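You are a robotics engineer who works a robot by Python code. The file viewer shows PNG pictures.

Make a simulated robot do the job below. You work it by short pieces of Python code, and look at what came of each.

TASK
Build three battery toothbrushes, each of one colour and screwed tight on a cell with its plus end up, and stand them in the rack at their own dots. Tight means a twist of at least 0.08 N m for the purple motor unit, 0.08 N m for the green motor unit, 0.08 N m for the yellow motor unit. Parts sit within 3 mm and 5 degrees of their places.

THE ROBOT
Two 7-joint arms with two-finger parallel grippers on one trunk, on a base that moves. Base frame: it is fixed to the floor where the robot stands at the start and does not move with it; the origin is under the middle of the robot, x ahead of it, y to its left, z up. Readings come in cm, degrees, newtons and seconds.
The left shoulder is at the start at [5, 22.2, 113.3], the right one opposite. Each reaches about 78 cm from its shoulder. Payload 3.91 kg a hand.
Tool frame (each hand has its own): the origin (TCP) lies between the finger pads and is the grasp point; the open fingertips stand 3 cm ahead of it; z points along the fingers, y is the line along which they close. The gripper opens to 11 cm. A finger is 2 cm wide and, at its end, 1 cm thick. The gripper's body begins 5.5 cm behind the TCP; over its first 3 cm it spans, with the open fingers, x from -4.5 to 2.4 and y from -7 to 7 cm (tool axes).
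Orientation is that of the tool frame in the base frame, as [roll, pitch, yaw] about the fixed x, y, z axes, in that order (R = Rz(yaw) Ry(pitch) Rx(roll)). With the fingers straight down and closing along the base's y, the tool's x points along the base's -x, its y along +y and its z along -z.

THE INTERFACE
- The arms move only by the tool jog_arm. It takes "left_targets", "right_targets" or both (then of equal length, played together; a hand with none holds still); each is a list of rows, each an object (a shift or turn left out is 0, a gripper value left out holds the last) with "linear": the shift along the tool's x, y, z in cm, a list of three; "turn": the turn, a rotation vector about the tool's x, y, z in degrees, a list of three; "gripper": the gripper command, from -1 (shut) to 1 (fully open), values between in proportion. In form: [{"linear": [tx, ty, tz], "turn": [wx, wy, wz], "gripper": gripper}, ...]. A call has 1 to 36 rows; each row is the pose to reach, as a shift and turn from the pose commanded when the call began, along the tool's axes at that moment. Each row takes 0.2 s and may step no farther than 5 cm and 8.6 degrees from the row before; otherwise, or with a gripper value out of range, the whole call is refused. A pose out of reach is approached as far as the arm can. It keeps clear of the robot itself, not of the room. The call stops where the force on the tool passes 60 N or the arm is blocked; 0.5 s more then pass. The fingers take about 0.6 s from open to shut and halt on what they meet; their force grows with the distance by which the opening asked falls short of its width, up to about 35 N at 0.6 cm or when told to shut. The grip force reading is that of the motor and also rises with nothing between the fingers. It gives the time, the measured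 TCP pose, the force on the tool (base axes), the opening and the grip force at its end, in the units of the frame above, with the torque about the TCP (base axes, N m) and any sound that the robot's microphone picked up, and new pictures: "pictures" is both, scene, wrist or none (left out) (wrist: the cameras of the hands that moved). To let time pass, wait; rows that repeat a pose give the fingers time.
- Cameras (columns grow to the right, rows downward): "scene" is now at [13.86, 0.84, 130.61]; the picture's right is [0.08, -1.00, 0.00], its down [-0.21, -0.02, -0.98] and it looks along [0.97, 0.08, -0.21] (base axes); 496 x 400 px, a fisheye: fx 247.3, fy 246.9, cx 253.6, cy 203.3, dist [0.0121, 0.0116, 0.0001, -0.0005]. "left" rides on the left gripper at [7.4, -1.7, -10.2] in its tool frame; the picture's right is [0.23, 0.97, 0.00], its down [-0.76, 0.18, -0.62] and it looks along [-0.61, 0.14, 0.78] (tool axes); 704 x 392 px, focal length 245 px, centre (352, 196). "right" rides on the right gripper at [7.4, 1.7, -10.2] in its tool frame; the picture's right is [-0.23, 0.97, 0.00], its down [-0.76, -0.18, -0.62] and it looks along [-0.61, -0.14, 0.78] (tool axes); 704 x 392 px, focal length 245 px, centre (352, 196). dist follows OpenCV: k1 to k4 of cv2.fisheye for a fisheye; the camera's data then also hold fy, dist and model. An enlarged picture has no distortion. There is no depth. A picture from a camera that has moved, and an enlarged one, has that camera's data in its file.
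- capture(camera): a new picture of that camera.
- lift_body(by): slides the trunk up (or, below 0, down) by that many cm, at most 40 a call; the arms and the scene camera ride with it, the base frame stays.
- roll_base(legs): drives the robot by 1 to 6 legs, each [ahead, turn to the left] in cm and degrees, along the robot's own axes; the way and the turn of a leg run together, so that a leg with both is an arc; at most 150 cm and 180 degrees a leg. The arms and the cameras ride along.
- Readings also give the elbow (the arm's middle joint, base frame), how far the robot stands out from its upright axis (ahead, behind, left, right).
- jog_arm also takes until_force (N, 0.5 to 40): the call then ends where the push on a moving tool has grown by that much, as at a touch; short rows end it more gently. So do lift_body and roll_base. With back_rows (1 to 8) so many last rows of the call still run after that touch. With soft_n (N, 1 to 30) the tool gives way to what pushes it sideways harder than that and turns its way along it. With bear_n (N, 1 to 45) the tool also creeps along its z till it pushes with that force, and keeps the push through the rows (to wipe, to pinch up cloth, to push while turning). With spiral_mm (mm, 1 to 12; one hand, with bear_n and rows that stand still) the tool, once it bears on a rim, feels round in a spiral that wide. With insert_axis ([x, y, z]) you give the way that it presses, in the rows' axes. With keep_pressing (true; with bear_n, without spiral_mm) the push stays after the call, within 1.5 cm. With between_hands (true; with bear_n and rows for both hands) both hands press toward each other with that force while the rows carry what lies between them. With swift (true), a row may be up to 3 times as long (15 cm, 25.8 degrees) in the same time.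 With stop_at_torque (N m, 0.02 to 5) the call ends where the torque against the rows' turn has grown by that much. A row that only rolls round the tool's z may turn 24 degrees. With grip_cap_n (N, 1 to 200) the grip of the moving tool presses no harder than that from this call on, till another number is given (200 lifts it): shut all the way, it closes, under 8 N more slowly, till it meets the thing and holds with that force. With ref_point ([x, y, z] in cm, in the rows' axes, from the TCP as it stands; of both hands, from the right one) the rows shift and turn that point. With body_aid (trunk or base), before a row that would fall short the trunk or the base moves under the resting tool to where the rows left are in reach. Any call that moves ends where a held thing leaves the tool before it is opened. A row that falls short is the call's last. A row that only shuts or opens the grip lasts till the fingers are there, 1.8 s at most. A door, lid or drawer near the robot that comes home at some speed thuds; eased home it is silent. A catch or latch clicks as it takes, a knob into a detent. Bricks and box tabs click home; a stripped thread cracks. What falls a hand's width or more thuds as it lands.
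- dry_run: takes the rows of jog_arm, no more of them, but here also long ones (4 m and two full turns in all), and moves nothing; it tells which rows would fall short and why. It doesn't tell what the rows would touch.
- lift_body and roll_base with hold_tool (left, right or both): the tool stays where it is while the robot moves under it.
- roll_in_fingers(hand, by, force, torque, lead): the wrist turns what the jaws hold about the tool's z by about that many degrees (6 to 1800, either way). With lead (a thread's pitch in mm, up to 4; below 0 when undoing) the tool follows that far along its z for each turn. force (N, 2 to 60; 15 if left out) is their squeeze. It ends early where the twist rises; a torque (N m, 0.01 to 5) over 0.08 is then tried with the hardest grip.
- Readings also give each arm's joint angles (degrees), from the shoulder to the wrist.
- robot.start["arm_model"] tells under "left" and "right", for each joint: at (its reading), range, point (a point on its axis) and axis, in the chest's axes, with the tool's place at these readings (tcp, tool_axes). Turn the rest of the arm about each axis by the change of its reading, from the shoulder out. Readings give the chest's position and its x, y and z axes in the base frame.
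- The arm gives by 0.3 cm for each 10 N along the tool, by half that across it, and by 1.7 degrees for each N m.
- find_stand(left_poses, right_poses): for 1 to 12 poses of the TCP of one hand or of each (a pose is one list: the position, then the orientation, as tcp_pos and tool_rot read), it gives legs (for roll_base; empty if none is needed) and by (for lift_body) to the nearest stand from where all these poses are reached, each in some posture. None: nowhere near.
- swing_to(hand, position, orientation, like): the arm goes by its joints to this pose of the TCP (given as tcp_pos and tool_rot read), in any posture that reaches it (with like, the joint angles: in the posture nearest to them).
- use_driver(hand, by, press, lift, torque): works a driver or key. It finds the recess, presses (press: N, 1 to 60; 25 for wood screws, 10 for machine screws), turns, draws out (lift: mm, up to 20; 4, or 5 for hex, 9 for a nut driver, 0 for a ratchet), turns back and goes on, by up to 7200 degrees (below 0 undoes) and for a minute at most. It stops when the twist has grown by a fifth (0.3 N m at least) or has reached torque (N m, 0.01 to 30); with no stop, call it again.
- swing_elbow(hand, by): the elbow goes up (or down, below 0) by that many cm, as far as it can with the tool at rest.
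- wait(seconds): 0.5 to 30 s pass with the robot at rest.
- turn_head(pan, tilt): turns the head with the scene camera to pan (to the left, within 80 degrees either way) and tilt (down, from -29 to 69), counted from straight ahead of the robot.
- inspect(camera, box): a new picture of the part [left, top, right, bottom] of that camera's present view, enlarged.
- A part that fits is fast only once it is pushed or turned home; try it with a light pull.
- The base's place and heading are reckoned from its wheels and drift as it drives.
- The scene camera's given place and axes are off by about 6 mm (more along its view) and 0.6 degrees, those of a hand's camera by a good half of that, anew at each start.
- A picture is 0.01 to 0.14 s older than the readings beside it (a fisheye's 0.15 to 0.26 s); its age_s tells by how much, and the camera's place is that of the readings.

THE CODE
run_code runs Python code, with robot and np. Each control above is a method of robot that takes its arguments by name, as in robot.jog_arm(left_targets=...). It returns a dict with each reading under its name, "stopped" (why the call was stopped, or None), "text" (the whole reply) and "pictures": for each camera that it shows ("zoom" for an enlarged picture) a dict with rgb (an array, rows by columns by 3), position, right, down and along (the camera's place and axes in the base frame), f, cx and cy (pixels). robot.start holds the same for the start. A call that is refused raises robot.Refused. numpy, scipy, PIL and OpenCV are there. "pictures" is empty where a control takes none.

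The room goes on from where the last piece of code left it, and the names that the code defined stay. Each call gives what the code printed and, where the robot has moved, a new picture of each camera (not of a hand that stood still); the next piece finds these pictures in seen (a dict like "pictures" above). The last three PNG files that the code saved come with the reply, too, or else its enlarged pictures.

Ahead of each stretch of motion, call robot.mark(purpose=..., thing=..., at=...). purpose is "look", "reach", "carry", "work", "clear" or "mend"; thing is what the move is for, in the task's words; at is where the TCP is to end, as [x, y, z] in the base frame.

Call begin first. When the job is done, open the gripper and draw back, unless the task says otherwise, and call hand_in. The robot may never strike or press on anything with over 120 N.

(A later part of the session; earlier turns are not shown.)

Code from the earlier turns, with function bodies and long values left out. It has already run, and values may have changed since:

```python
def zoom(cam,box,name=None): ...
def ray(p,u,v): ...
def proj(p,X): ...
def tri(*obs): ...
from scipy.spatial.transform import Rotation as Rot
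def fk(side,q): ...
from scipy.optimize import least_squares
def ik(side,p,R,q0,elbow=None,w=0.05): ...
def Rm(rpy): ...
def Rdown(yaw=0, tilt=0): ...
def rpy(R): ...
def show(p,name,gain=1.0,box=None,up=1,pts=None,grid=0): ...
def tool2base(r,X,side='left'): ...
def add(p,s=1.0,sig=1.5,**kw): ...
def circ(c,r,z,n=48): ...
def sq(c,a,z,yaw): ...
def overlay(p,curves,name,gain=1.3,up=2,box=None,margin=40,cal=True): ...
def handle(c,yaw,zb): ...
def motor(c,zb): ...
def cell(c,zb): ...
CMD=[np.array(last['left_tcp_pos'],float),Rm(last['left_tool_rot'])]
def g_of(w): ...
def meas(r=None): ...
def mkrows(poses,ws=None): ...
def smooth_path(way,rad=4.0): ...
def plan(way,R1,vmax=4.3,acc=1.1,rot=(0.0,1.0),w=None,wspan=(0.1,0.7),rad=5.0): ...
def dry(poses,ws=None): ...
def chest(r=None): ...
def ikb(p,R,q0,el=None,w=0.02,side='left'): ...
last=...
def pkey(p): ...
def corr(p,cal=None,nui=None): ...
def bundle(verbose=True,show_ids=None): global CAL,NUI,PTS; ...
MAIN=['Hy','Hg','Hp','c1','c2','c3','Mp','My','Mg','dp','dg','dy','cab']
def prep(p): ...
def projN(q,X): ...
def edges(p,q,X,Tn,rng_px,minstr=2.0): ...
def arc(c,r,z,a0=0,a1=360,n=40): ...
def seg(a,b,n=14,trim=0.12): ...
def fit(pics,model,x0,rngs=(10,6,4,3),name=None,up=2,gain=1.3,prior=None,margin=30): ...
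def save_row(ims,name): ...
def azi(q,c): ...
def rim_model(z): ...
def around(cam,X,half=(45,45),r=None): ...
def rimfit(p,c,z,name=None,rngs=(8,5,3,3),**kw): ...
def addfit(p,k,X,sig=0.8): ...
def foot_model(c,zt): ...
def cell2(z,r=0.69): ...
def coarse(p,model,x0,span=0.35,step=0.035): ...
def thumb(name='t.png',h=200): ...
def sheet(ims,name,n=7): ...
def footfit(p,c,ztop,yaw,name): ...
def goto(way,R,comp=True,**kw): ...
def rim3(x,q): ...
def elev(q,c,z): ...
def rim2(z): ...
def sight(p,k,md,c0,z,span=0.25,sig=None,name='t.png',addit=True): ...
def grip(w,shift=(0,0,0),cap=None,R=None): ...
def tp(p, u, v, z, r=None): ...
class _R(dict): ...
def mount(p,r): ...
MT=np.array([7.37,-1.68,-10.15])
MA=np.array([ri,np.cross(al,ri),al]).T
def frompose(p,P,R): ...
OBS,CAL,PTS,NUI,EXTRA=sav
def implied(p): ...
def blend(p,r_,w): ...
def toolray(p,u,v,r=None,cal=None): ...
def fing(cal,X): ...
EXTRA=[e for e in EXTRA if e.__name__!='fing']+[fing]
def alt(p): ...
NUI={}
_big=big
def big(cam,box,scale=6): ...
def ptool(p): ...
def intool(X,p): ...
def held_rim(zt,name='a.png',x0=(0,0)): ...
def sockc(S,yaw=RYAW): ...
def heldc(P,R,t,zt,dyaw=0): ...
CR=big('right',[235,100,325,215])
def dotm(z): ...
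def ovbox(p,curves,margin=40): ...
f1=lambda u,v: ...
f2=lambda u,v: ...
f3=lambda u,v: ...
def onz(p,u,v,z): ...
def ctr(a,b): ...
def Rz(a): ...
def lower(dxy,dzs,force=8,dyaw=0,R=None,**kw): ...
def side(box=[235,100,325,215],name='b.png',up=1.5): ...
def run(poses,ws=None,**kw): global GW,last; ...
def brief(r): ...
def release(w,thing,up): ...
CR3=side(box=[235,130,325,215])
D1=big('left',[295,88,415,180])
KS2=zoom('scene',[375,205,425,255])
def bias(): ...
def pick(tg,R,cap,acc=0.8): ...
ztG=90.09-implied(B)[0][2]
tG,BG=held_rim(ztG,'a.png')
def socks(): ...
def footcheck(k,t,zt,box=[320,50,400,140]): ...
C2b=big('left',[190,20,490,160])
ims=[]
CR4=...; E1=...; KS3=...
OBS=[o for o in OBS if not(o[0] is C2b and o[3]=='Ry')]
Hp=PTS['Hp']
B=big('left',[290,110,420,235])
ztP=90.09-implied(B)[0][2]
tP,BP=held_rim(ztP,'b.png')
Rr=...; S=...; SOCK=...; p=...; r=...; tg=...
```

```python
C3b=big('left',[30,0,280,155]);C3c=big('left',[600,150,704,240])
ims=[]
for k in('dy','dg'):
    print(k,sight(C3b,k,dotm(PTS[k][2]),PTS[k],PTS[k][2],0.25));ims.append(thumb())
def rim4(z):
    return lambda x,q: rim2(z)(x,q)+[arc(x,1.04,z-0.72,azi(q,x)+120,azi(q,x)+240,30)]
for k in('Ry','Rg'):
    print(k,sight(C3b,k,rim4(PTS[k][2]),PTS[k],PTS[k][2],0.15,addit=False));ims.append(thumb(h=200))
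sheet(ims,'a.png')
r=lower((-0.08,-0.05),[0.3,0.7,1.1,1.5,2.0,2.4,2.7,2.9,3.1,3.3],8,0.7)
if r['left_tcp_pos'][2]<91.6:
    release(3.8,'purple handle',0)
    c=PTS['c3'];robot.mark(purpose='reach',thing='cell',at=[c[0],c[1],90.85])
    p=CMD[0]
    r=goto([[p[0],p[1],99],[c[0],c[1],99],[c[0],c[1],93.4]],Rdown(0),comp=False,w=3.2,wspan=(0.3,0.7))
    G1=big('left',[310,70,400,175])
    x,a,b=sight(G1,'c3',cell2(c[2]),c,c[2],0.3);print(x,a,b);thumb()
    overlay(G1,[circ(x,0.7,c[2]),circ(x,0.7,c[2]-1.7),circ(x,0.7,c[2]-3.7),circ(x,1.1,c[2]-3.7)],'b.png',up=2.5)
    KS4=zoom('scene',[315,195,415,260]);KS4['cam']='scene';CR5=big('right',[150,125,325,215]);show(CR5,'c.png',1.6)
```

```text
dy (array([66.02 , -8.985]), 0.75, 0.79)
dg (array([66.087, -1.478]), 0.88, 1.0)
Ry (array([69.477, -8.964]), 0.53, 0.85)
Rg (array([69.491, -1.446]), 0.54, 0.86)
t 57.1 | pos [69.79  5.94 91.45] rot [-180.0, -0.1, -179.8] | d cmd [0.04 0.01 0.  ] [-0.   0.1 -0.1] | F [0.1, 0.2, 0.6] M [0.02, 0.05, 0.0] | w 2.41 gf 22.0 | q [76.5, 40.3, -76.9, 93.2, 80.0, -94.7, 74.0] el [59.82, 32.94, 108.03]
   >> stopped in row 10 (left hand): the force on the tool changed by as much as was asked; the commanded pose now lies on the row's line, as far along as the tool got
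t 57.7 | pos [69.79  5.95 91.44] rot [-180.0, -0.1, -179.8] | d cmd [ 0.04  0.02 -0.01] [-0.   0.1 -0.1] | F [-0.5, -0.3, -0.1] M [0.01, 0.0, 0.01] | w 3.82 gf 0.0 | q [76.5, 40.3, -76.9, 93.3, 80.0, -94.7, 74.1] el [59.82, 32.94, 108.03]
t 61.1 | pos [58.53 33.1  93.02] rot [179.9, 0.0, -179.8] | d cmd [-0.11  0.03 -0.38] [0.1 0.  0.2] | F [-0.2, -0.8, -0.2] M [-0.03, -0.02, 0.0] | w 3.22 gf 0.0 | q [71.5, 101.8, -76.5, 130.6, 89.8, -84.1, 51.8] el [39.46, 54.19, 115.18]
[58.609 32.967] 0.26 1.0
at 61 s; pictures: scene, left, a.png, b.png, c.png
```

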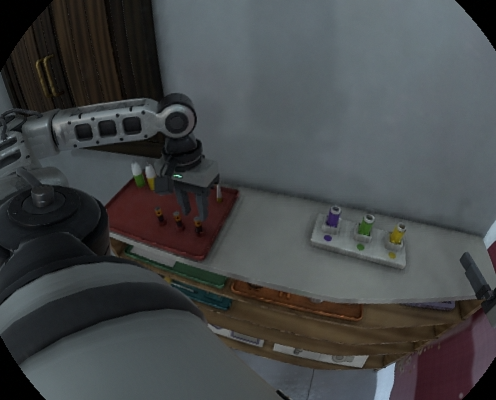

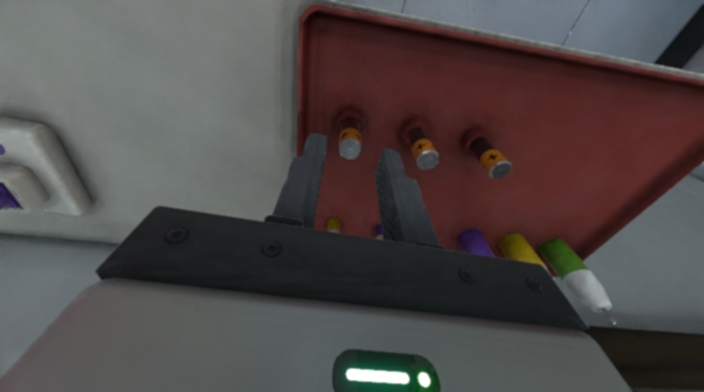

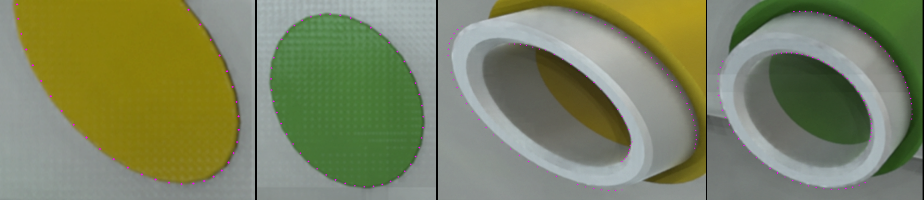

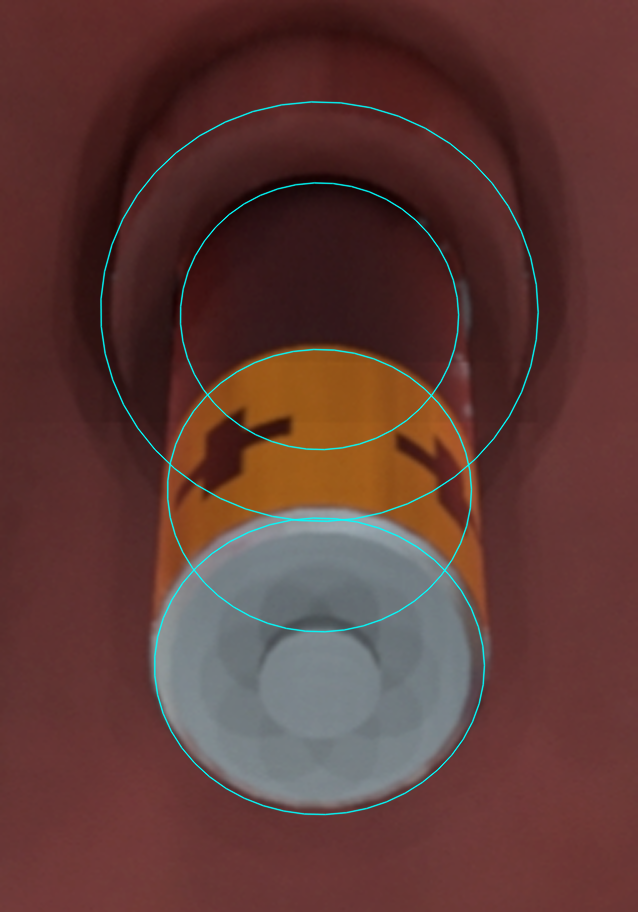

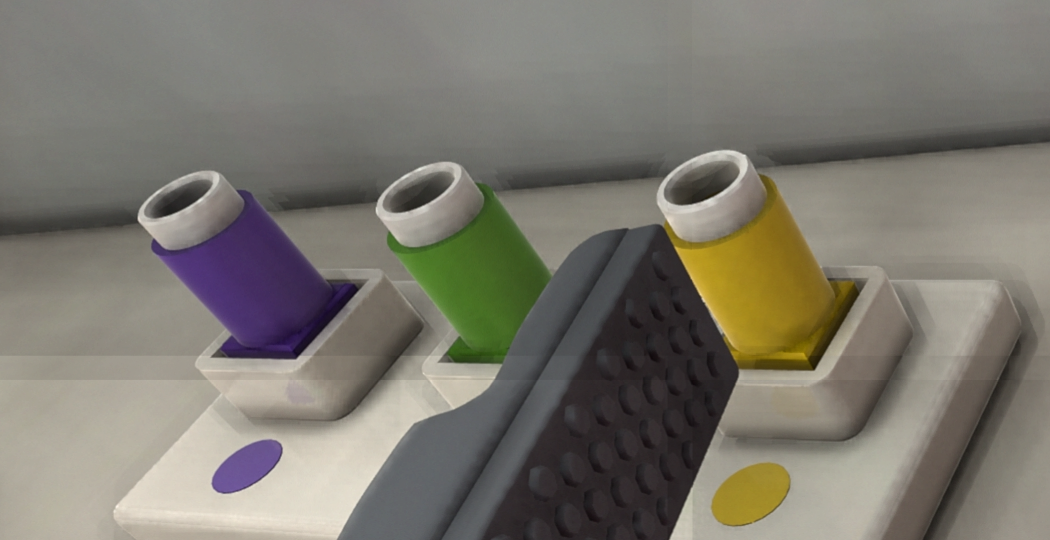

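```python
print(_big('left',[310,70,400,130])['position'],implied(G1)[0],last['chest position'])
G2=big('left',[400,115,525,190]);ims=[]
for k in('c2','c1'):
    print(k,sight(G2,k,cell2(PTS[k][2]),PTS[k],PTS[k][2],0.25));ims.append(thumb())
cP=np.array([69.75,6.0,91.6])
for p in(KS4,CR5): print(sight(p,'Rp',rim2(91.58),cP,91.58,0.3));ims.append(thumb())
OBS=[o for o in OBS if not(o[0] is C3b and o[3]=='dy')]
sheet(ims,'a.png')
# let each hand pose be off by about half a millimetre
import inspect as _i
def bundle(verbose=True,show_ids=None):
    global CAL,PTS,NUI
    ids=sorted({o[3] for o in OBS if sum(1 for k in OBS if k[3]==o[3] and pkey(k[0])!=pkey(o[0]))>0})
    ob=[o for o in OBS if o[3] in ids]
    pics=list({id(o[0]):o[0] for o in ob}.values())
    pk=sorted({pkey(p) for p in pics if p['cam']=='left'})
    X0=[PTS[i] if i in PTS else tri(*[(corr(o[0]),o[1],o[2]) for o in ob if o[3]==i])[0] for i in ids]
    cams=['left','right','scene']
    sg={'left':[.25]*3+[.3]*3,'right':[.25]*3+[.3]*3,'scene':[.45,.45,.8,.5,.5,.5]}
    n=18+3*len(ids);ix={k:i for i,k in enumerate(ids)}
    grp=[(p,np.array([ix[o[3]] for o in ob if o[0] is p]),np.array([o[1:3] for o in ob if o[0] is p]),np.array([o[4] for o in ob if o[0] is p])[:,None]) for p in pics]
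    order=[o for p in pics for o in ob if o[0] is p]
    def un(x): return {c:x[6*i:6*i+6] for i,c in enumerate(cams)},{k:x[18+3*i:21+3*i] for i,k in enumerate(ids)},{k:x[n+6*i:n+6*i+6] for i,k in enumerate(pk)}
    def f(x):
        cal,X,nui=un(x);XA=x[18:n].reshape(-1,3)
        e=[((projN(corr(p,cal,nui),XA[i])-uv)/s).ravel() for p,i,uv,s in grp]
        e+=[cal[c]/sg[c] for c in cams]
        e+=[nui[k]/np.array([.05]*3+[.06]*3) for k in pk]
        for g in EXTRA: e.append(np.atleast_1d(g(cal,X)))
        return np.concatenate(e)
    s=least_squares(f,np.concatenate([CAL[c] for c in cams]+X0+[NUI.get(k,np.zeros(6)) for k in pk]),loss='soft_l1',f_scale=2,max_nfev=15)
    CAL,PTS,NUI=un(s.x)
    C=np.linalg.inv(s.jac.T@s.jac);sd=np.sqrt(np.diag(C))
    if verbose:
        print('rms',np.sqrt(np.mean(s.fun**2)).round(2))
        for i,c in enumerate(cams): print(c,CAL[c].round(2),sd[6*i:6*i+6].round(2))
        for i,k in enumerate(ids):
            if show_ids is None or k in show_ids: print(k,PTS[k].round(2),sd[18+3*i:21+3*i].round(2))
        print('nui',[float(np.abs(v[:3]).max().round(2)) for v in NUI.values()])
        for j,o in enumerate(order):
            if np.hypot(*s.fun[2*j:2*j+2])>2.5: print('outlier',o[0]['cam'],o[3],(s.fun[2*j:2*j+2]*o[4]).round(1))
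EXTRA.append(lambda cal,X:np.array([X['Ry'][2]-X['Rg'][2],X['Ry'][2]-X['Rp'][2]])/0.02)
bundle(show_ids=MAIN+['Ry','Rg','Rp'])
def true_tcp(p):
    q=corr(p);c=CAL['left'];A=np.array([q['right'],q['down'],q['along']]).T@Rot.from_rotvec(np.radians(c[3:])).as_matrix().T
    R=A@MA.T;return q['position']-A@c[:3]-R@MT,R
print('true tcp',true_tcp(G1)[0],'cmd',CMD[0])
```

```text
[ 51.27  31.31 103.33] [58.57211634 33.07242715 93.08045593] [18.4, 6.9, 113.36]
c2 (array([58.223, 38.149]), 0.36, 0.98)
c1 (array([57.857, 43.354]), 0.44, 1.0)
(array([69.871,  5.96 ]), 0.21, 1.0)
(array([69.529,  5.659]), 0.57, 0.97)
rms 0.54
left [-0.07  0.09  0.12 -0.01  0.06  0.29] [0.02 0.05 0.08 0.1  0.06 0.05]
right [-0.04  0.26  0.24  0.14  0.22 -0.16] [0.08 0.1  0.13 0.18 0.12 0.07]
scene [-0.21  0.01 -0.57 -0.24 -0.14  0.25] [0.11 0.15 0.09 0.16 0.1  0.05]
Hg [59.97 58.17 90.1 ] [0.07 0.05 0.09]
Hp [61.42 42.48 90.08] [0.07 0.04 0.09]
Hy [52.5  46.14 90.09] [0.06 0.04 0.09]
Mg [68.22 59.88 93.17] [0.1  0.1  0.11]
Mp [68.97 49.47 93.17] [0.09 0.07 0.11]
My [68.58 54.66 93.17] [0.1  0.09 0.11]
Rg [69.61 -1.5  91.58] [0.07 0.04 0.08]
Rp [69.7   5.92 91.55] [0.08 0.05 0.09]
Ry [69.59 -9.   91.57] [0.07 0.04 0.08]
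c1 [57.85 43.42 89.17] [0.06 0.04 0.08]
c2 [58.23 38.23 89.18] [0.06 0.03 0.08]
c3 [58.61 33.04 89.18] [0.06 0.03 0.08]
cab [72.97 51.18 91.47] [0.13 0.13 0.14]
dg [66.18 -1.45 85.73] [0.07 0.03 0.08]
dp [66.27  6.04 85.72] [0.06 0.03 0.08]
dy [66.11 -8.93 85.71] [0.07 0.04 0.08]
nui [0.05, 0.06, 0.04, 0.05, 0.06, 0.08, 0.02, 0.08, 0.07, 0.05]
outlier scene Rp [0.1 2.1]
outlier right Rp [-0.5 -3.7]
true tcp [58.57814965 33.14354989 93.08645792] cmd [58.63907262 33.06839426 93.4       ]
at 61 s; pictures: a.png
```

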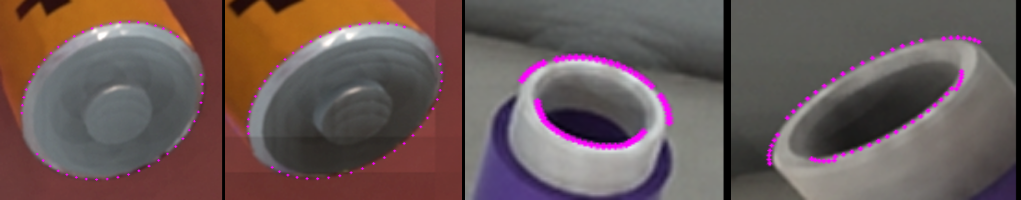

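```python
for n_ in 'TR KR CR CR2 CR3 CR4 CR5 TS KS KS2 KS3 KS4'.split():
    p=globals()[n_];print(n_,p['position'],p['along'],p['right'])
ims=[]
for p in (KS4,CR5):
    for k in('dp','dy'): print(p['cam'],k,sight(p,k,dotm(PTS[k][2]),PTS[k],PTS[k][2],0.3,addit=False),PTS[k].round(3));ims.append(thumb())
    for k in('Rp','Rg','Ry'): print(p['cam'],k,sight(p,k,rim2(PTS[k][2]),PTS[k],PTS[k][2],0.3,addit=False),PTS[k].round(3));ims.append(thumb())
sheet(ims,'a.png',5)
```

```text
TR [ 49.1  -28.71 107.13] [ 0.6377  0.3226 -0.6995] [ 0.2341 -0.9462 -0.2231]
KR [ 49.1  -28.71 107.13] [ 0.6377  0.3226 -0.6995] [ 0.2341 -0.9462 -0.2231]
CR [ 49.1  -28.71 107.13] [ 0.6376  0.3227 -0.6995] [ 0.2341 -0.9462 -0.2231]
CR2 [ 49.09 -28.71 107.13] [ 0.6376  0.3228 -0.6995] [ 0.234  -0.9462 -0.2233]
CR3 [ 49.1  -28.71 107.12] [ 0.6374  0.3226 -0.6997] [ 0.234  -0.9463 -0.2231]
CR4 [ 49.1  -28.71 107.13] [ 0.6376  0.3226 -0.6996] [ 0.234  -0.9462 -0.2231]
CR5 [ 49.1 -28.7 107.1] [ 0.6375  0.3224 -0.6997] [ 0.234  -0.9463 -0.2229]
TS [ 30.26   8.67 125.58] [ 0.6926  0.2716 -0.6682] [ 0.3651 -0.931   0.    ]
KS [ 30.26   8.67 125.58] [ 0.6926  0.2716 -0.6682] [ 0.3651 -0.931   0.    ]
KS2 [ 30.26   8.67 125.73] [ 0.6925  0.2716 -0.6684] [ 0.3652 -0.9309  0.    ]
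KS3 [ 30.26   8.67 125.27] [ 0.6925  0.2716 -0.6683] [ 0.3652 -0.9309  0.    ]
KS4 [ 30.26   8.68 125.68] [ 0.6925  0.2716 -0.6683] [ 0.3652 -0.9309  0.0001]
scene dp (array([66.423,  5.995]), 0.03, 1.0) [66.267  6.041 85.722]
scene dy (array([66.25 , -9.044]), 0.22, 1.0) [66.107 -8.933 85.713]
scene Rp (array([69.864,  5.941]), 0.23, 1.0) [69.704  5.917 91.548]
scene Rg (array([69.739, -1.52 ]), 0.22, 1.0) [69.614 -1.501 91.581]
scene Ry (array([69.713, -9.05 ]), 0.24, 1.0) [69.589 -9.004 91.569]
right dp (array([66.165,  5.903]), 0.46, 1.0) [66.267  6.041 85.722]
right dy (array([66.006, -9.021]), 0.51, 1.0) [66.107 -8.933 85.713]
right Rp (array([69.559,  5.76 ]), 0.51, 0.97) [69.704  5.917 91.548]
right Rg (array([69.446, -1.677]), 0.5, 1.0) [69.614 -1.501 91.581]
right Ry (array([69.436, -9.116]), 0.45, 0.95) [69.589 -9.004 91.569]
at 61 s; pictures: a.png
```

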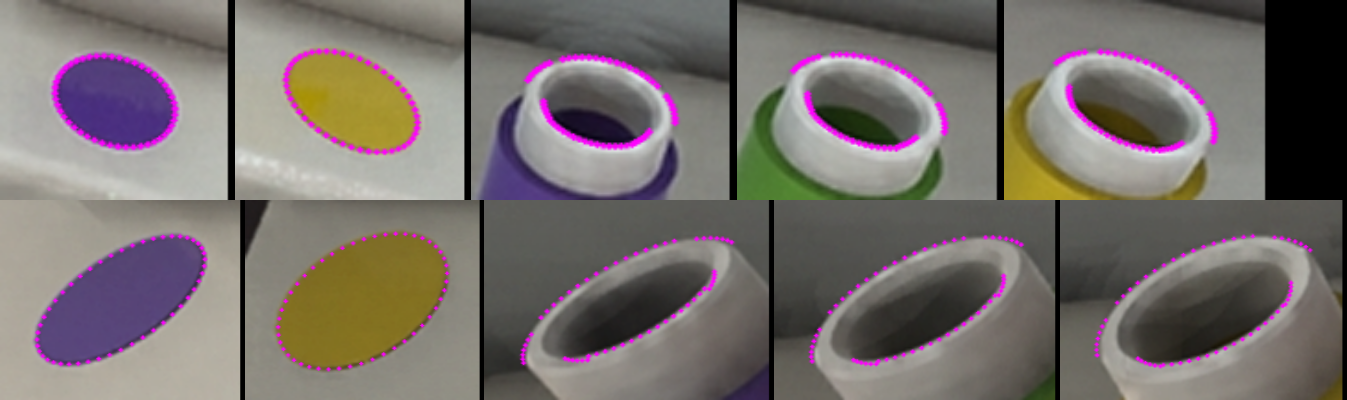

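```python
for n_,t in dict(TR=0,KR=0,CR=1,CR3=2,CR4=3,CR5=4,TS=0,TS2=0,KS=0,KS2=2,KS3=3,KS4=4).items(): globals()[n_]['tag']=t
def pkey(p): return (p['cam'],p['tag']) if p['cam']!='left' and 'tag' in p else (p['cam'],)+tuple(np.round(p['position'],2))
for p,ks in ((KS2,['dy']),(KS3,['dy','dg']),(KS4,['dy','dg','dp','Rg','Ry']),(CR,['dy']),(CR3,['dy']),(CR4,['dy','Ry']),(CR5,['dy','dp','Rg','Ry'])):
    for k in ks:
        x,a,b=sight(p,k,(dotm if k[0]=='d' else rim2)(PTS[k][2]),PTS[k],PTS[k][2],0.3,sig=0.5 if p['cam']=='scene' else 0.7);thumb()
        print(p['cam'],p['tag'],k,(x-PTS[k][:2]).round(2),a,b)
        if b<0.9: OBS.pop()
def bundle(verbose=True,show_ids=None):
    global CAL,PTS,NUI
    ids=sorted({o[3] for o in OBS if sum(1 for k in OBS if k[3]==o[3] and pkey(k[0])!=pkey(o[0]))>0})
    ob=[o for o in OBS if o[3] in ids]
    pics=list({id(o[0]):o[0] for o in ob}.values())
    pk=sorted({pkey(p) for p in pics},key=str)
    X0=[PTS[i] if i in PTS else tri(*[(corr(o[0]),o[1],o[2]) for o in ob if o[3]==i])[0] for i in ids]
    cams=['left','right','scene']
    sg={'left':[.25]*3+[.3]*3,'right':[.25]*3+[.3]*3,'scene':[.45,.45,.8,.5,.5,.5]}
    sn={'left':np.array([.05]*3+[.06]*3),'right':np.array([.04]*3+[.06]*3),'scene':np.array([.04,.08,.08,.02,.02,.02])}
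    n=18+3*len(ids);ix={k:i for i,k in enumerate(ids)}
    grp=[(p,np.array([ix[o[3]] for o in ob if o[0] is p]),np.array([o[1:3] for o in ob if o[0] is p]),np.array([o[4] for o in ob if o[0] is p])[:,None]) for p in pics]
    order=[o for p in pics for o in ob if o[0] is p]
    def un(x): return {c:x[6*i:6*i+6] for i,c in enumerate(cams)},{k:x[18+3*i:21+3*i] for i,k in enumerate(ids)},{k:x[n+6*i:n+6*i+6] for i,k in enumerate(pk)}
    def f(x):
        cal,X,nui=un(x);XA=x[18:n].reshape(-1,3)
        e=[((projN(corr(p,cal,nui),XA[i])-uv)/s).ravel() for p,i,uv,s in grp]
        e+=[cal[c]/sg[c] for c in cams]
        e+=[nui[k]/sn[k[0]] for k in pk]
        for g in EXTRA: e.append(np.atleast_1d(g(cal,X)))
        return np.concatenate(e)
    s=least_squares(f,np.concatenate([CAL[c] for c in cams]+X0+[NUI.get(k,np.zeros(6)) for k in pk]),loss='soft_l1',f_scale=2,max_nfev=12)
    CAL,PTS,NUI=un(s.x)
    C=np.linalg.inv(s.jac.T@s.jac);sd=np.sqrt(np.diag(C))
    if verbose:
        print('rms',np.sqrt(np.mean(s.fun**2)).round(2))
        for i,c in enumerate(cams): print(c,CAL[c].round(2),sd[6*i:6*i+6].round(2))
        for i,k in enumerate(ids):
            if show_ids is None or k in show_ids: print(k,PTS[k].round(2),sd[18+3*i:21+3*i].round(2))
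        print('nui',[(k[0][0],float(np.abs(v[:3]).max().round(2))) for k,v in NUI.items()])
        for j,o in enumerate(order):
            if np.hypot(*s.fun[2*j:2*j+2])>2.5: print('outlier',o[0]['cam'],o[3],(s.fun[2*j:2*j+2]*o[4]).round(1))
bundle(show_ids=MAIN+['Ry','Rg','Rp']);print('true tcp',true_tcp(G1)[0],'cmd',CMD[0])
```

```text
scene 2 dy [ 0.05 -0.08] 0.44 1.0
scene 3 dy [ 0.05 -0.1 ] 0.28 1.0
scene 3 dg [ 0.06 -0.08] 0.26 1.0
scene 4 dy [ 0.14 -0.11] 0.22 1.0
scene 4 dg [ 0.15 -0.08] 0.23 1.0
scene 4 dp [ 0.16 -0.05] 0.03 1.0
scene 4 Rg [ 0.13 -0.02] 0.22 1.0
scene 4 Ry [ 0.12 -0.05] 0.24 1.0
right 1 dy [-0.   -0.01] 0.64 1.0
right 2 dy [-0.   -0.01] 0.63 1.0
right 3 dy [ 0. -0.] 0.66 1.0
right 3 Ry [0.01 0.02] 0.38 1.0
right 4 dy [-0.1  -0.09] 0.51 1.0
right 4 dp [-0.1  -0.14] 0.46 1.0
right 4 Rg [-0.17 -0.18] 0.5 1.0
right 4 Ry [-0.15 -0.11] 0.45 0.95
rms 0.42
left [-0.07  0.08  0.1  -0.03  0.05  0.29] [0.02 0.05 0.08 0.1  0.06 0.05]
right [-0.03  0.22  0.44  0.11  0.05 -0.15] [0.08 0.1  0.13 0.18 0.11 0.08]
scene [-0.23  0.04 -0.52 -0.24 -0.15  0.24] [0.11 0.15 0.1  0.16 0.1  0.05]
Hg [59.97 58.16 90.12] [0.07 0.05 0.09]
Hp [61.41 42.48 90.1 ] [0.07 0.04 0.09]
Hy [52.49 46.13 90.11] [0.06 0.04 0.09]
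Mg [68.18 59.85 93.21] [0.1  0.1  0.11]
Mp [68.93 49.45 93.21] [0.09 0.07 0.1 ]
My [68.54 54.63 93.21] [0.1  0.08 0.1 ]
Rg [69.63 -1.45 91.53] [0.07 0.04 0.09]
Rp [69.71  5.98 91.52] [0.07 0.04 0.09]
Ry [69.59 -8.96 91.53] [0.07 0.04 0.09]
c1 [57.85 43.42 89.19] [0.06 0.04 0.08]
c2 [58.22 38.22 89.2 ] [0.06 0.03 0.08]
c3 [58.6  33.04 89.2 ] [0.06 0.03 0.08]
cab [72.91 51.14 91.53] [0.13 0.13 0.14]
dg [66.17 -1.45 85.75] [0.07 0.03 0.09]
dp [66.26  6.03 85.74] [0.06 0.03 0.08]
dy [66.09 -8.93 85.74] [0.07 0.04 0.09]
nui [('l', 0.05), ('l', 0.06), ('l', 0.04), ('l', 0.05), ('l', 0.06), ('l', 0.07), ('l', 0.02), ('l', 0.08), ('l', 0.07), ('l', 0.05), ('r', 0.01), ('r', 0.01), ('r', 0.01), ('r', 0.01), ('r', 0.04), ('s', 0.08), ('s', 0.01), ('s', 0.03), ('s', 0.06)]
true tcp [58.57748653 33.14221073 93.09033609] cmd [58.63907262 33.06839426 93.4       ]
at 61 s; pictures: none, as the robot has not moved
```

```python
def pick(tg,R,cap,acc=0.8):
    poses,_=plan([np.array(tg,float)],R,acc=acc)
    ws=[None]*len(poses)+[None,0]
    return run(poses+[poses[-1],poses[-1]],ws,grip_cap_n=cap)
c=PTS['c3']
r=pick([c[0],c[1],90.85],Rdown(0),20)
def held_cell(ztop,name='a.png'):
    B=big('left',[310,90,400,195]);P,R=implied(B)
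    md=cell2(ztop);c=np.array([P[0],P[1],ztop])
    x,a,b=fit(B,md,coarse(B,md,c[:2],0.3),rngs=(4,3))
    t=intool([x[0],x[1],ztop],B);print('held cell top',t,a,b)
    overlay(B,[circ(x,0.66,ztop),circ(x,0.715,ztop-1.72),circ(x,0.715,ztop-3.7),circ(x,0.25,ztop+0.1)],name,up=2.5,margin=70)
    return t,B
tC,BC=held_cell(c[2])
```

```text
t 63.3 | pos [58.6  33.12 90.5 ] rot [179.9, -0.1, -179.7] | d cmd [-0.    0.08 -0.35] [0.1 0.1 0.3] | F [0.1, -0.5, 0.0] M [0.01, 0.03, 0.0] | w 1.32 gf 17.3 | q [68.5, 100.8, -79.4, 130.0, 86.2, -79.5, 52.6] el [39.72, 54.73, 115.0]
held cell top [ 0.046 -0.     1.365] 0.47 0.95
at 63 s; pictures: scene, left, a.png
```

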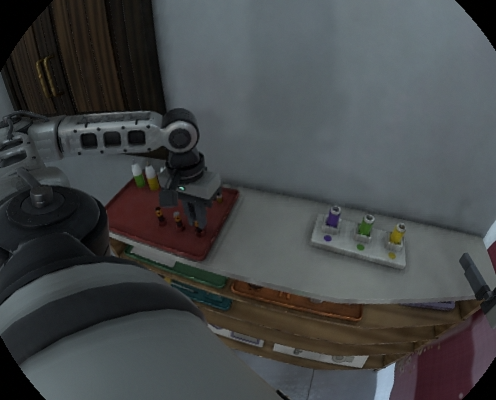

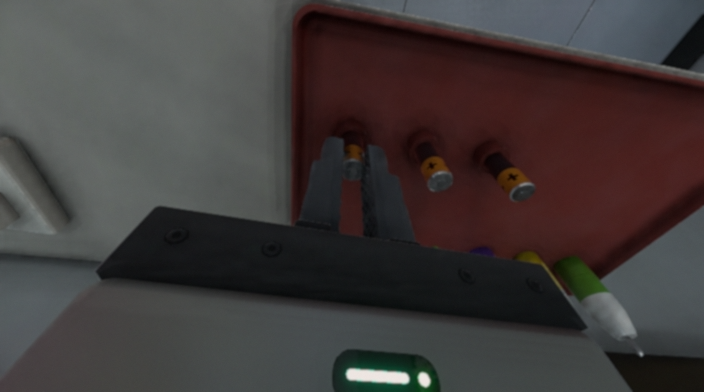

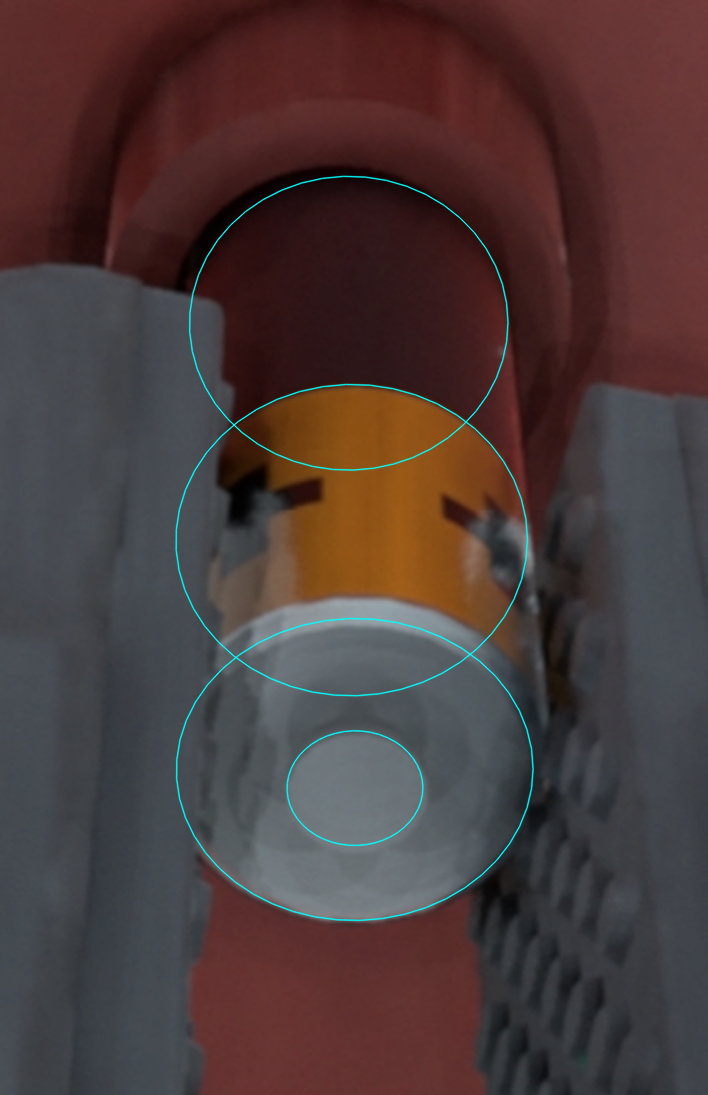

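```python
T=PTS['Ry'];Rr=Rdown(0)
tg=T-Rr@np.array([tC[0],tC[1],0]);tg[2]=T[2]+0.8+4.75+tC[2]
robot.mark(purpose='carry',thing='cell',at=[tg[0],tg[1],T[2]+3.2])
p=CMD[0]
r=goto([[p[0],p[1],101.5],[tg[0],tg[1],101.5],tg],Rr,comp=False)
_big2=big
def big(cam,box,scale=6):
    p=_big2(cam,box,scale)
    if cam!='left': p['tag']=last['clock']
    return p
H1=big('left',[310,40,400,195]);HR=big('right',[205,70,310,220])
P,R=implied(H1);cc=P+R@tC
cv=[circ(cc,0.66,cc[2]),circ(cc,0.715,cc[2]-1.72),circ(cc,0.715,cc[2]-4.75),circ(T,1.0,T[2]),circ(T,0.755,T[2]-0.09),circ(T,1.04,T[2]-0.72)]
overlay(H1,cv,'a.png',up=2.5,margin=60);overlay(HR,cv,'b.png',up=2.5,gain=1.6)
```

```text
t 67.0 | pos [69.71 -8.99 98.11] rot [179.9, 0.0, -179.7] | d cmd [ 0.07 -0.03 -0.33] [0.1 0.  0.3] | F [0.5, -0.2, 0.1] M [0.0, 0.0, -0.02] | w 1.33 gf 18.6 | q [89.9, 11.6, -81.6, 64.4, 86.3, -97.7, 75.2] el [60.2, 18.21, 113.47]
at 67 s; pictures: scene, left, a.png, b.png
```

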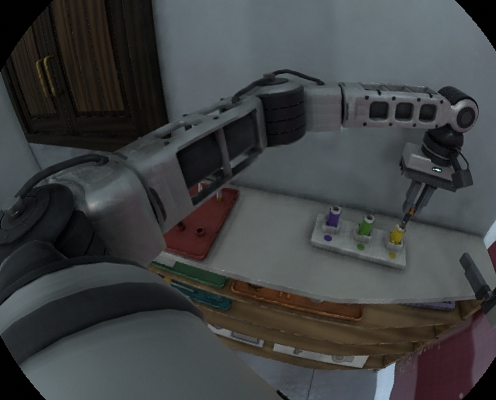

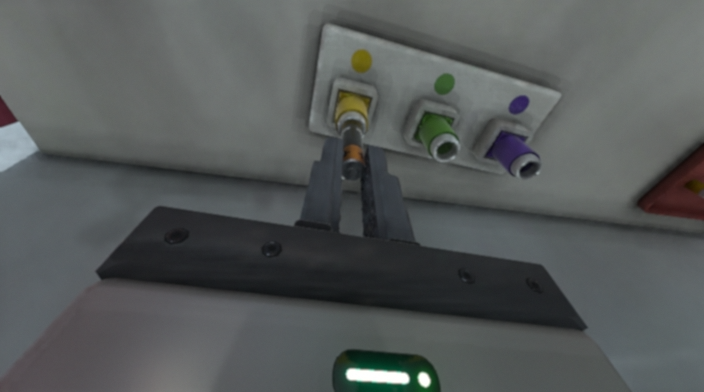

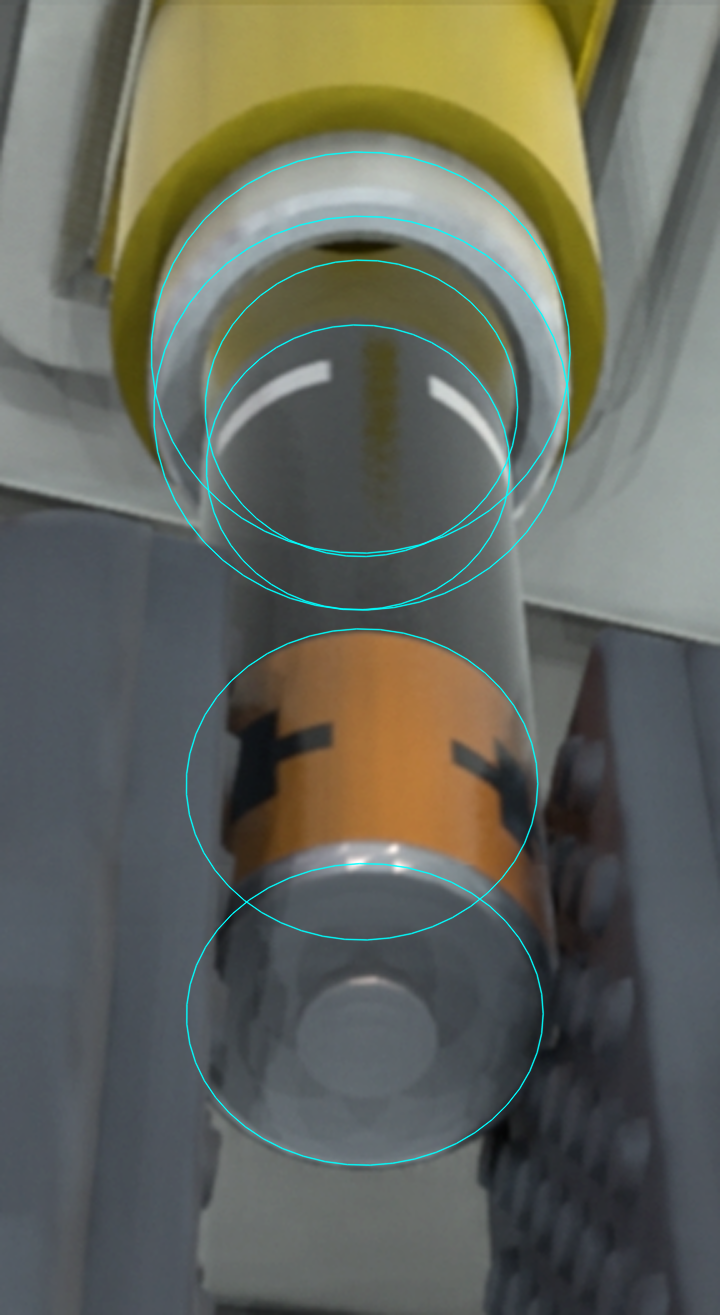

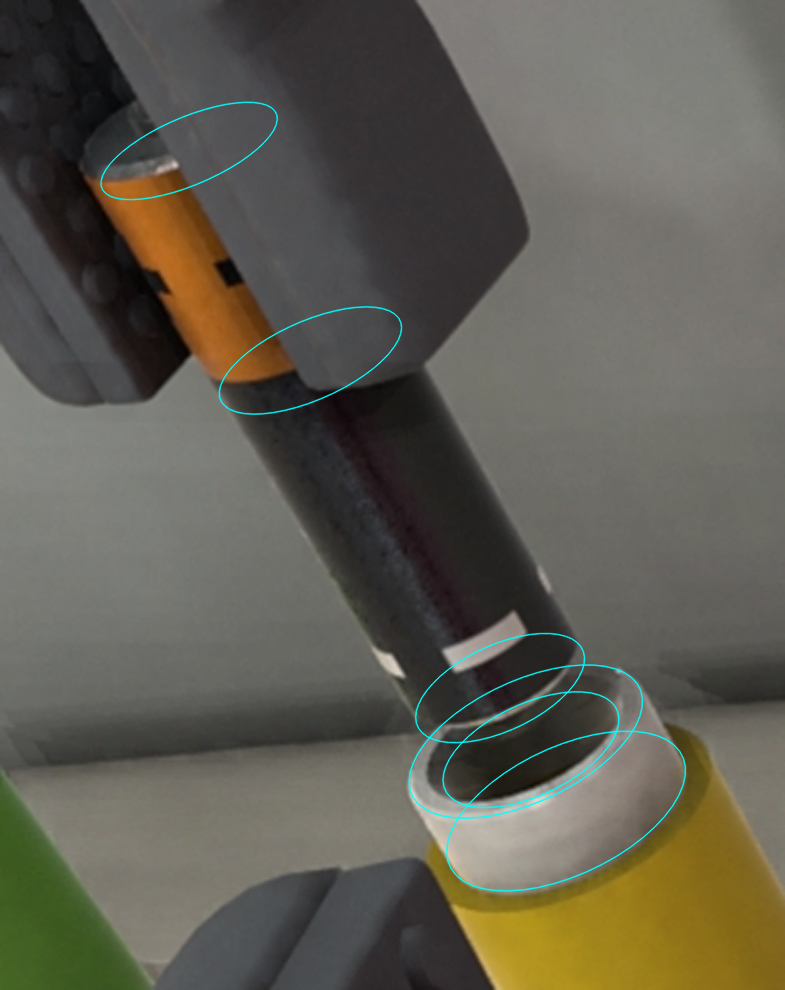

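```python
def resect(p,items,sig=(0.3,0.3,0.3,0.1,0.1,0.1)):
    """items: (key, model maker); finds this picture's own small pose offset from known points"""
    ob=[]
    for k,md in items:
        n0=len(OBS);x,a,b=sight(p,k,md(PTS[k][2]),PTS[k],PTS[k][2],0.35);thumb();o=OBS.pop()
        if b>0.85: ob.append(o)
        else: print('skip',k,a,b)
    def f(d):
        q=corr(p,None,{pkey(p):d});return np.concatenate([(proj(q,PTS[o[3]])-o[1:3])/1.0 for o in ob]+[d/np.array(sig)])
    s=least_squares(f,np.zeros(6),loss='soft_l1');NUI[pkey(p)]=s.x
    print(p['cam'],'resect',s.x.round(2),'res',s.fun[:2*len(ob)].round(1))
    return ob
H2=big('left',[335,40,550,190])
obH=resect(H2,[('dy',dotm),('dg',dotm),('dp',dotm),('Rg',rim2),('Rp',rim2)])
print('true',true_tcp(H2)[0],'blend',implied(H2)[0],'cmd',CMD[0],'read',meas()[0],'meta',implied(_big('left',[310,70,400,130]))[0])
HR2=big('right',[160,125,325,225])
obR=resect(HR2,[('dy',dotm),('dp',dotm),('Rg',rim2),('Rp',rim2)],sig=(.06,.06,.06,.08,.08,.08))
Pt,Rt=true_tcp(H2)
def fingers(P,R,w): return [np.array([P+R@np.array([x,s*y,z]) for x,y,z in[(1,w/2,0),(1,w/2,3),(-1,w/2,3),(-1,w/2+1,3),(1,w/2+1,3),(1,w/2,3)]]) for s in(-1,1)]
cc=Pt+Rt@tC
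overlay(HR,[circ(cc,0.66,cc[2]),circ(cc,0.715,cc[2]-1.72),circ(cc,0.715,cc[2]-4.75),circ(T,1.0,T[2])]+fingers(Pt,Rt,1.45),'b.png',up=2.5,gain=1.6)
```

```text
skip Rg 0.79 0.83
skip Rp 0.41 0.68
left resect [ 0.01  0.11 -0.09 -0.01 -0.01  0.04] res [ 0.  -0.1 -0.  -0.1  0.   0.2]
true [69.71105106 -8.95496221 98.28445639] blend [69.67736457 -8.9715208  98.1441482 ] cmd [69.64074328 -8.95805111 98.4408077 ] read [69.71 -8.99 98.11] meta [69.61675592 -8.93720228 98.20756628]
right resect [ 0.    0.01  0.02 -0.01  0.02  0.01] res [-0.2  0.   0.  -0.2  0.1  0.2  0.1 -0. ]
at 67 s; pictures: b.png
```

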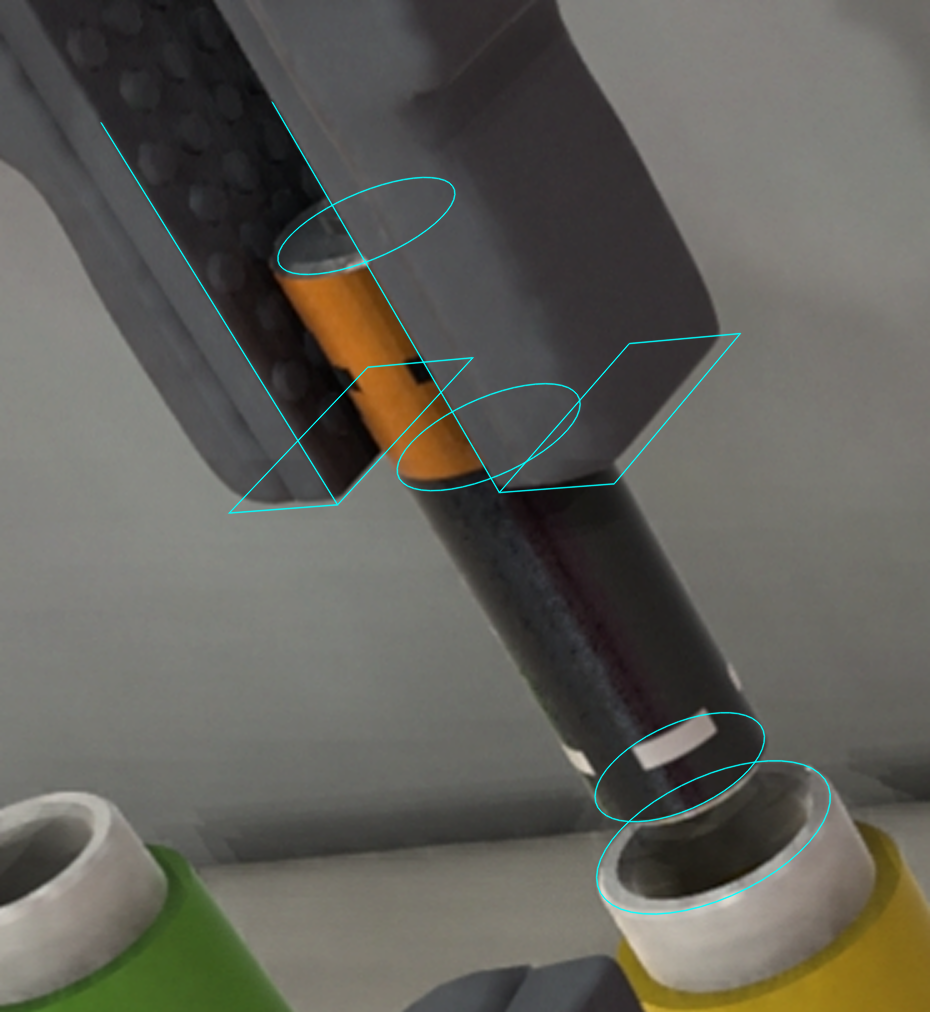

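```python
OBS+=obH
r=lower((-0.06,0.0),[0.3,0.6,0.9,1.3,1.8,2.3,2.8,3.2,3.5],5)
HR3=side(box=[205,90,310,220],up=1.5)
```

```text
t 69.3 | pos [69.62 -9.09 94.79] rot [179.9, -0.1, -179.7] | d cmd [ 0.04 -0.13 -0.15] [0.1 0.1 0.3] | F [0.8, -0.1, 0.6] M [0.04, -0.02, 0.05] | w 1.33 gf 18.5 | q [86.4, 12.1, -82.6, 65.3, 84.0, -94.6, 75.4] el [60.63, 18.18, 111.75]
at 69 s; pictures: scene, left, b.png
```

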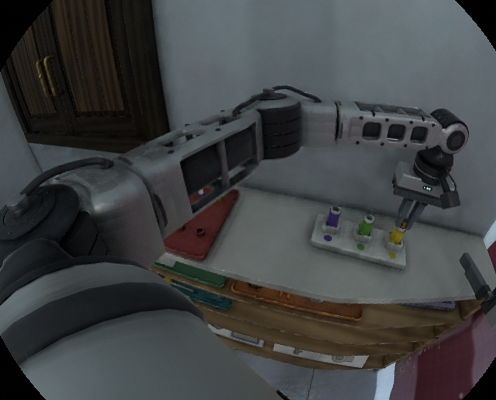

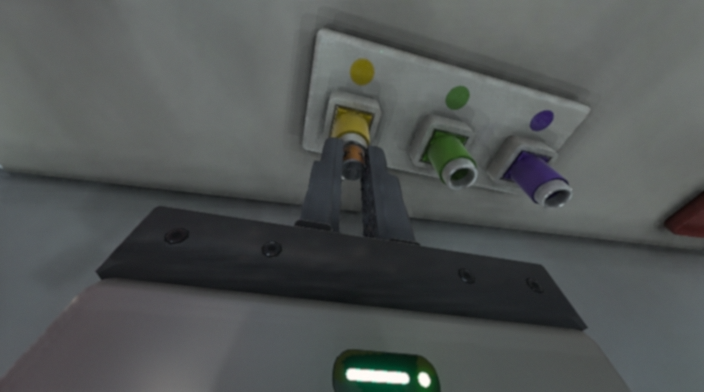

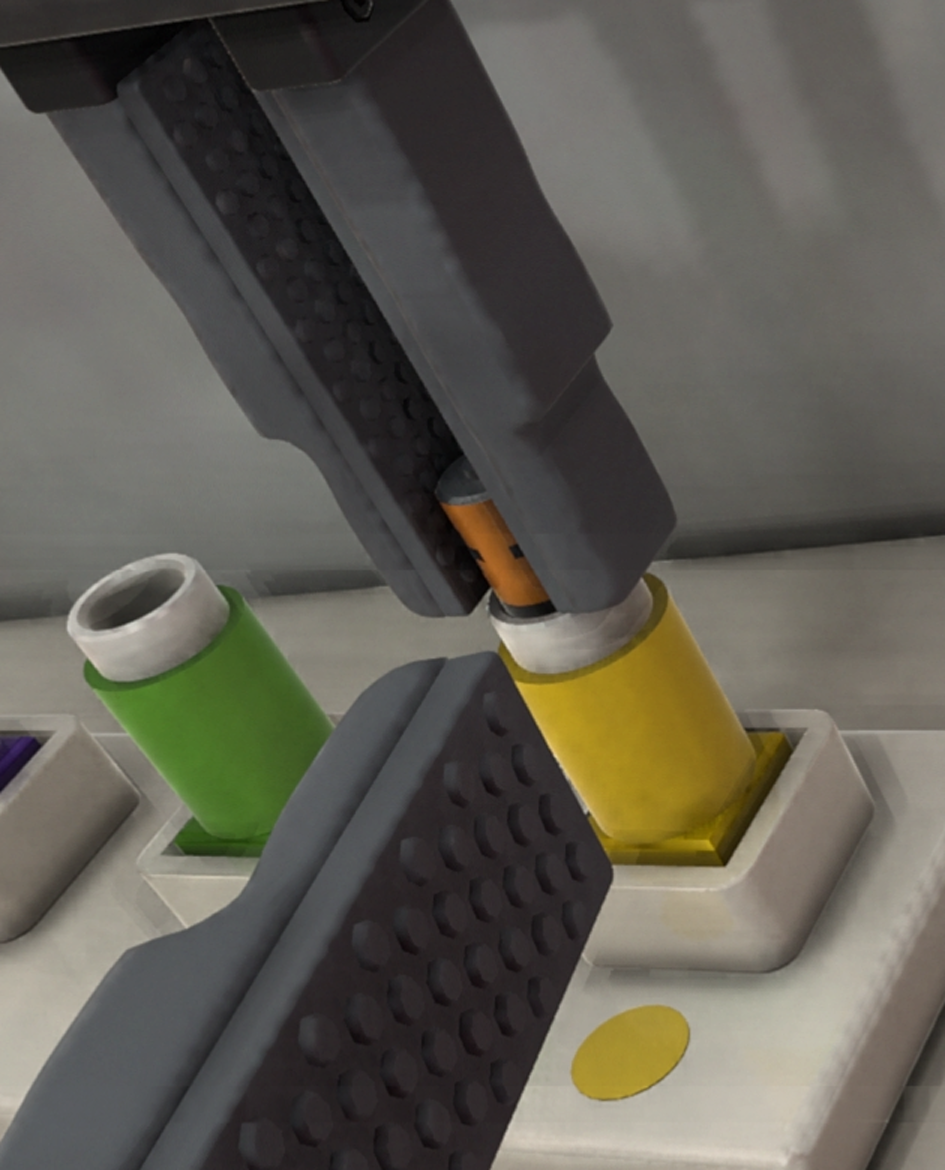

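```python
release(3.2,'cell',0)
HR4=side(box=[245,130,310,200],name='b.png',up=2)
c=PTS['c2'];robot.mark(purpose='reach',thing='cell',at=[c[0],c[1],91.1])
p=CMD[0]
r=goto([[p[0],p[1],99],[c[0],c[1],99],[c[0],c[1],93.6]],Rdown(0),comp=False)
G3=big('left',[310,70,470,190]);ims=[]
for k in('c2','c1'):
    x,a,b=sight(G3,k,cell2(c[2]),PTS[k],c[2],0.3);print(k,x,a,b,PTS[k].round(3));ims.append(thumb())
sheet(ims,'a.png')
print('blend',implied(G3)[0],'cmd',CMD[0])
q_=zoom('scene',[385,212,420,247]);show(q_,'c.png',1.3)
```

```text
t 69.9 | pos [69.63 -9.09 94.77] rot [179.9, -0.1, -179.7] | d cmd [ 0.05 -0.13 -0.17] [0.1 0.1 0.3] | F [0.0, 0.4, 0.7] M [-0.01, -0.01, -0.01] | w 3.23 gf 0.1 | q [86.3, 12.1, -82.6, 65.2, 84.0, -94.6, 75.4] el [60.63, 18.18, 111.75]
t 73.7 | pos [58.11 38.2  93.34] rot [179.9, 0.0, -179.7] | d cmd [-0.11 -0.02 -0.26] [0.1 0.  0.3] | F [0.3, -0.6, 0.2] M [0.02, 0.0, 0.0] | w 3.23 gf 0.0 | q [79.8, 110.0, -84.1, 127.5, 90.5, -85.0, 40.4] el [34.71, 55.16, 115.11]
c2 [58.198 38.232] 0.26 1.0 [58.22  38.223 89.199]
c1 [57.82  43.432] 0.33 0.98 [57.846 43.422 89.188]
blend [58.11043309 38.25691883 93.38614729] cmd [58.2201224  38.22314171 93.6       ]
at 74 s; pictures: scene, left, b.png, a.png, c.png
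```

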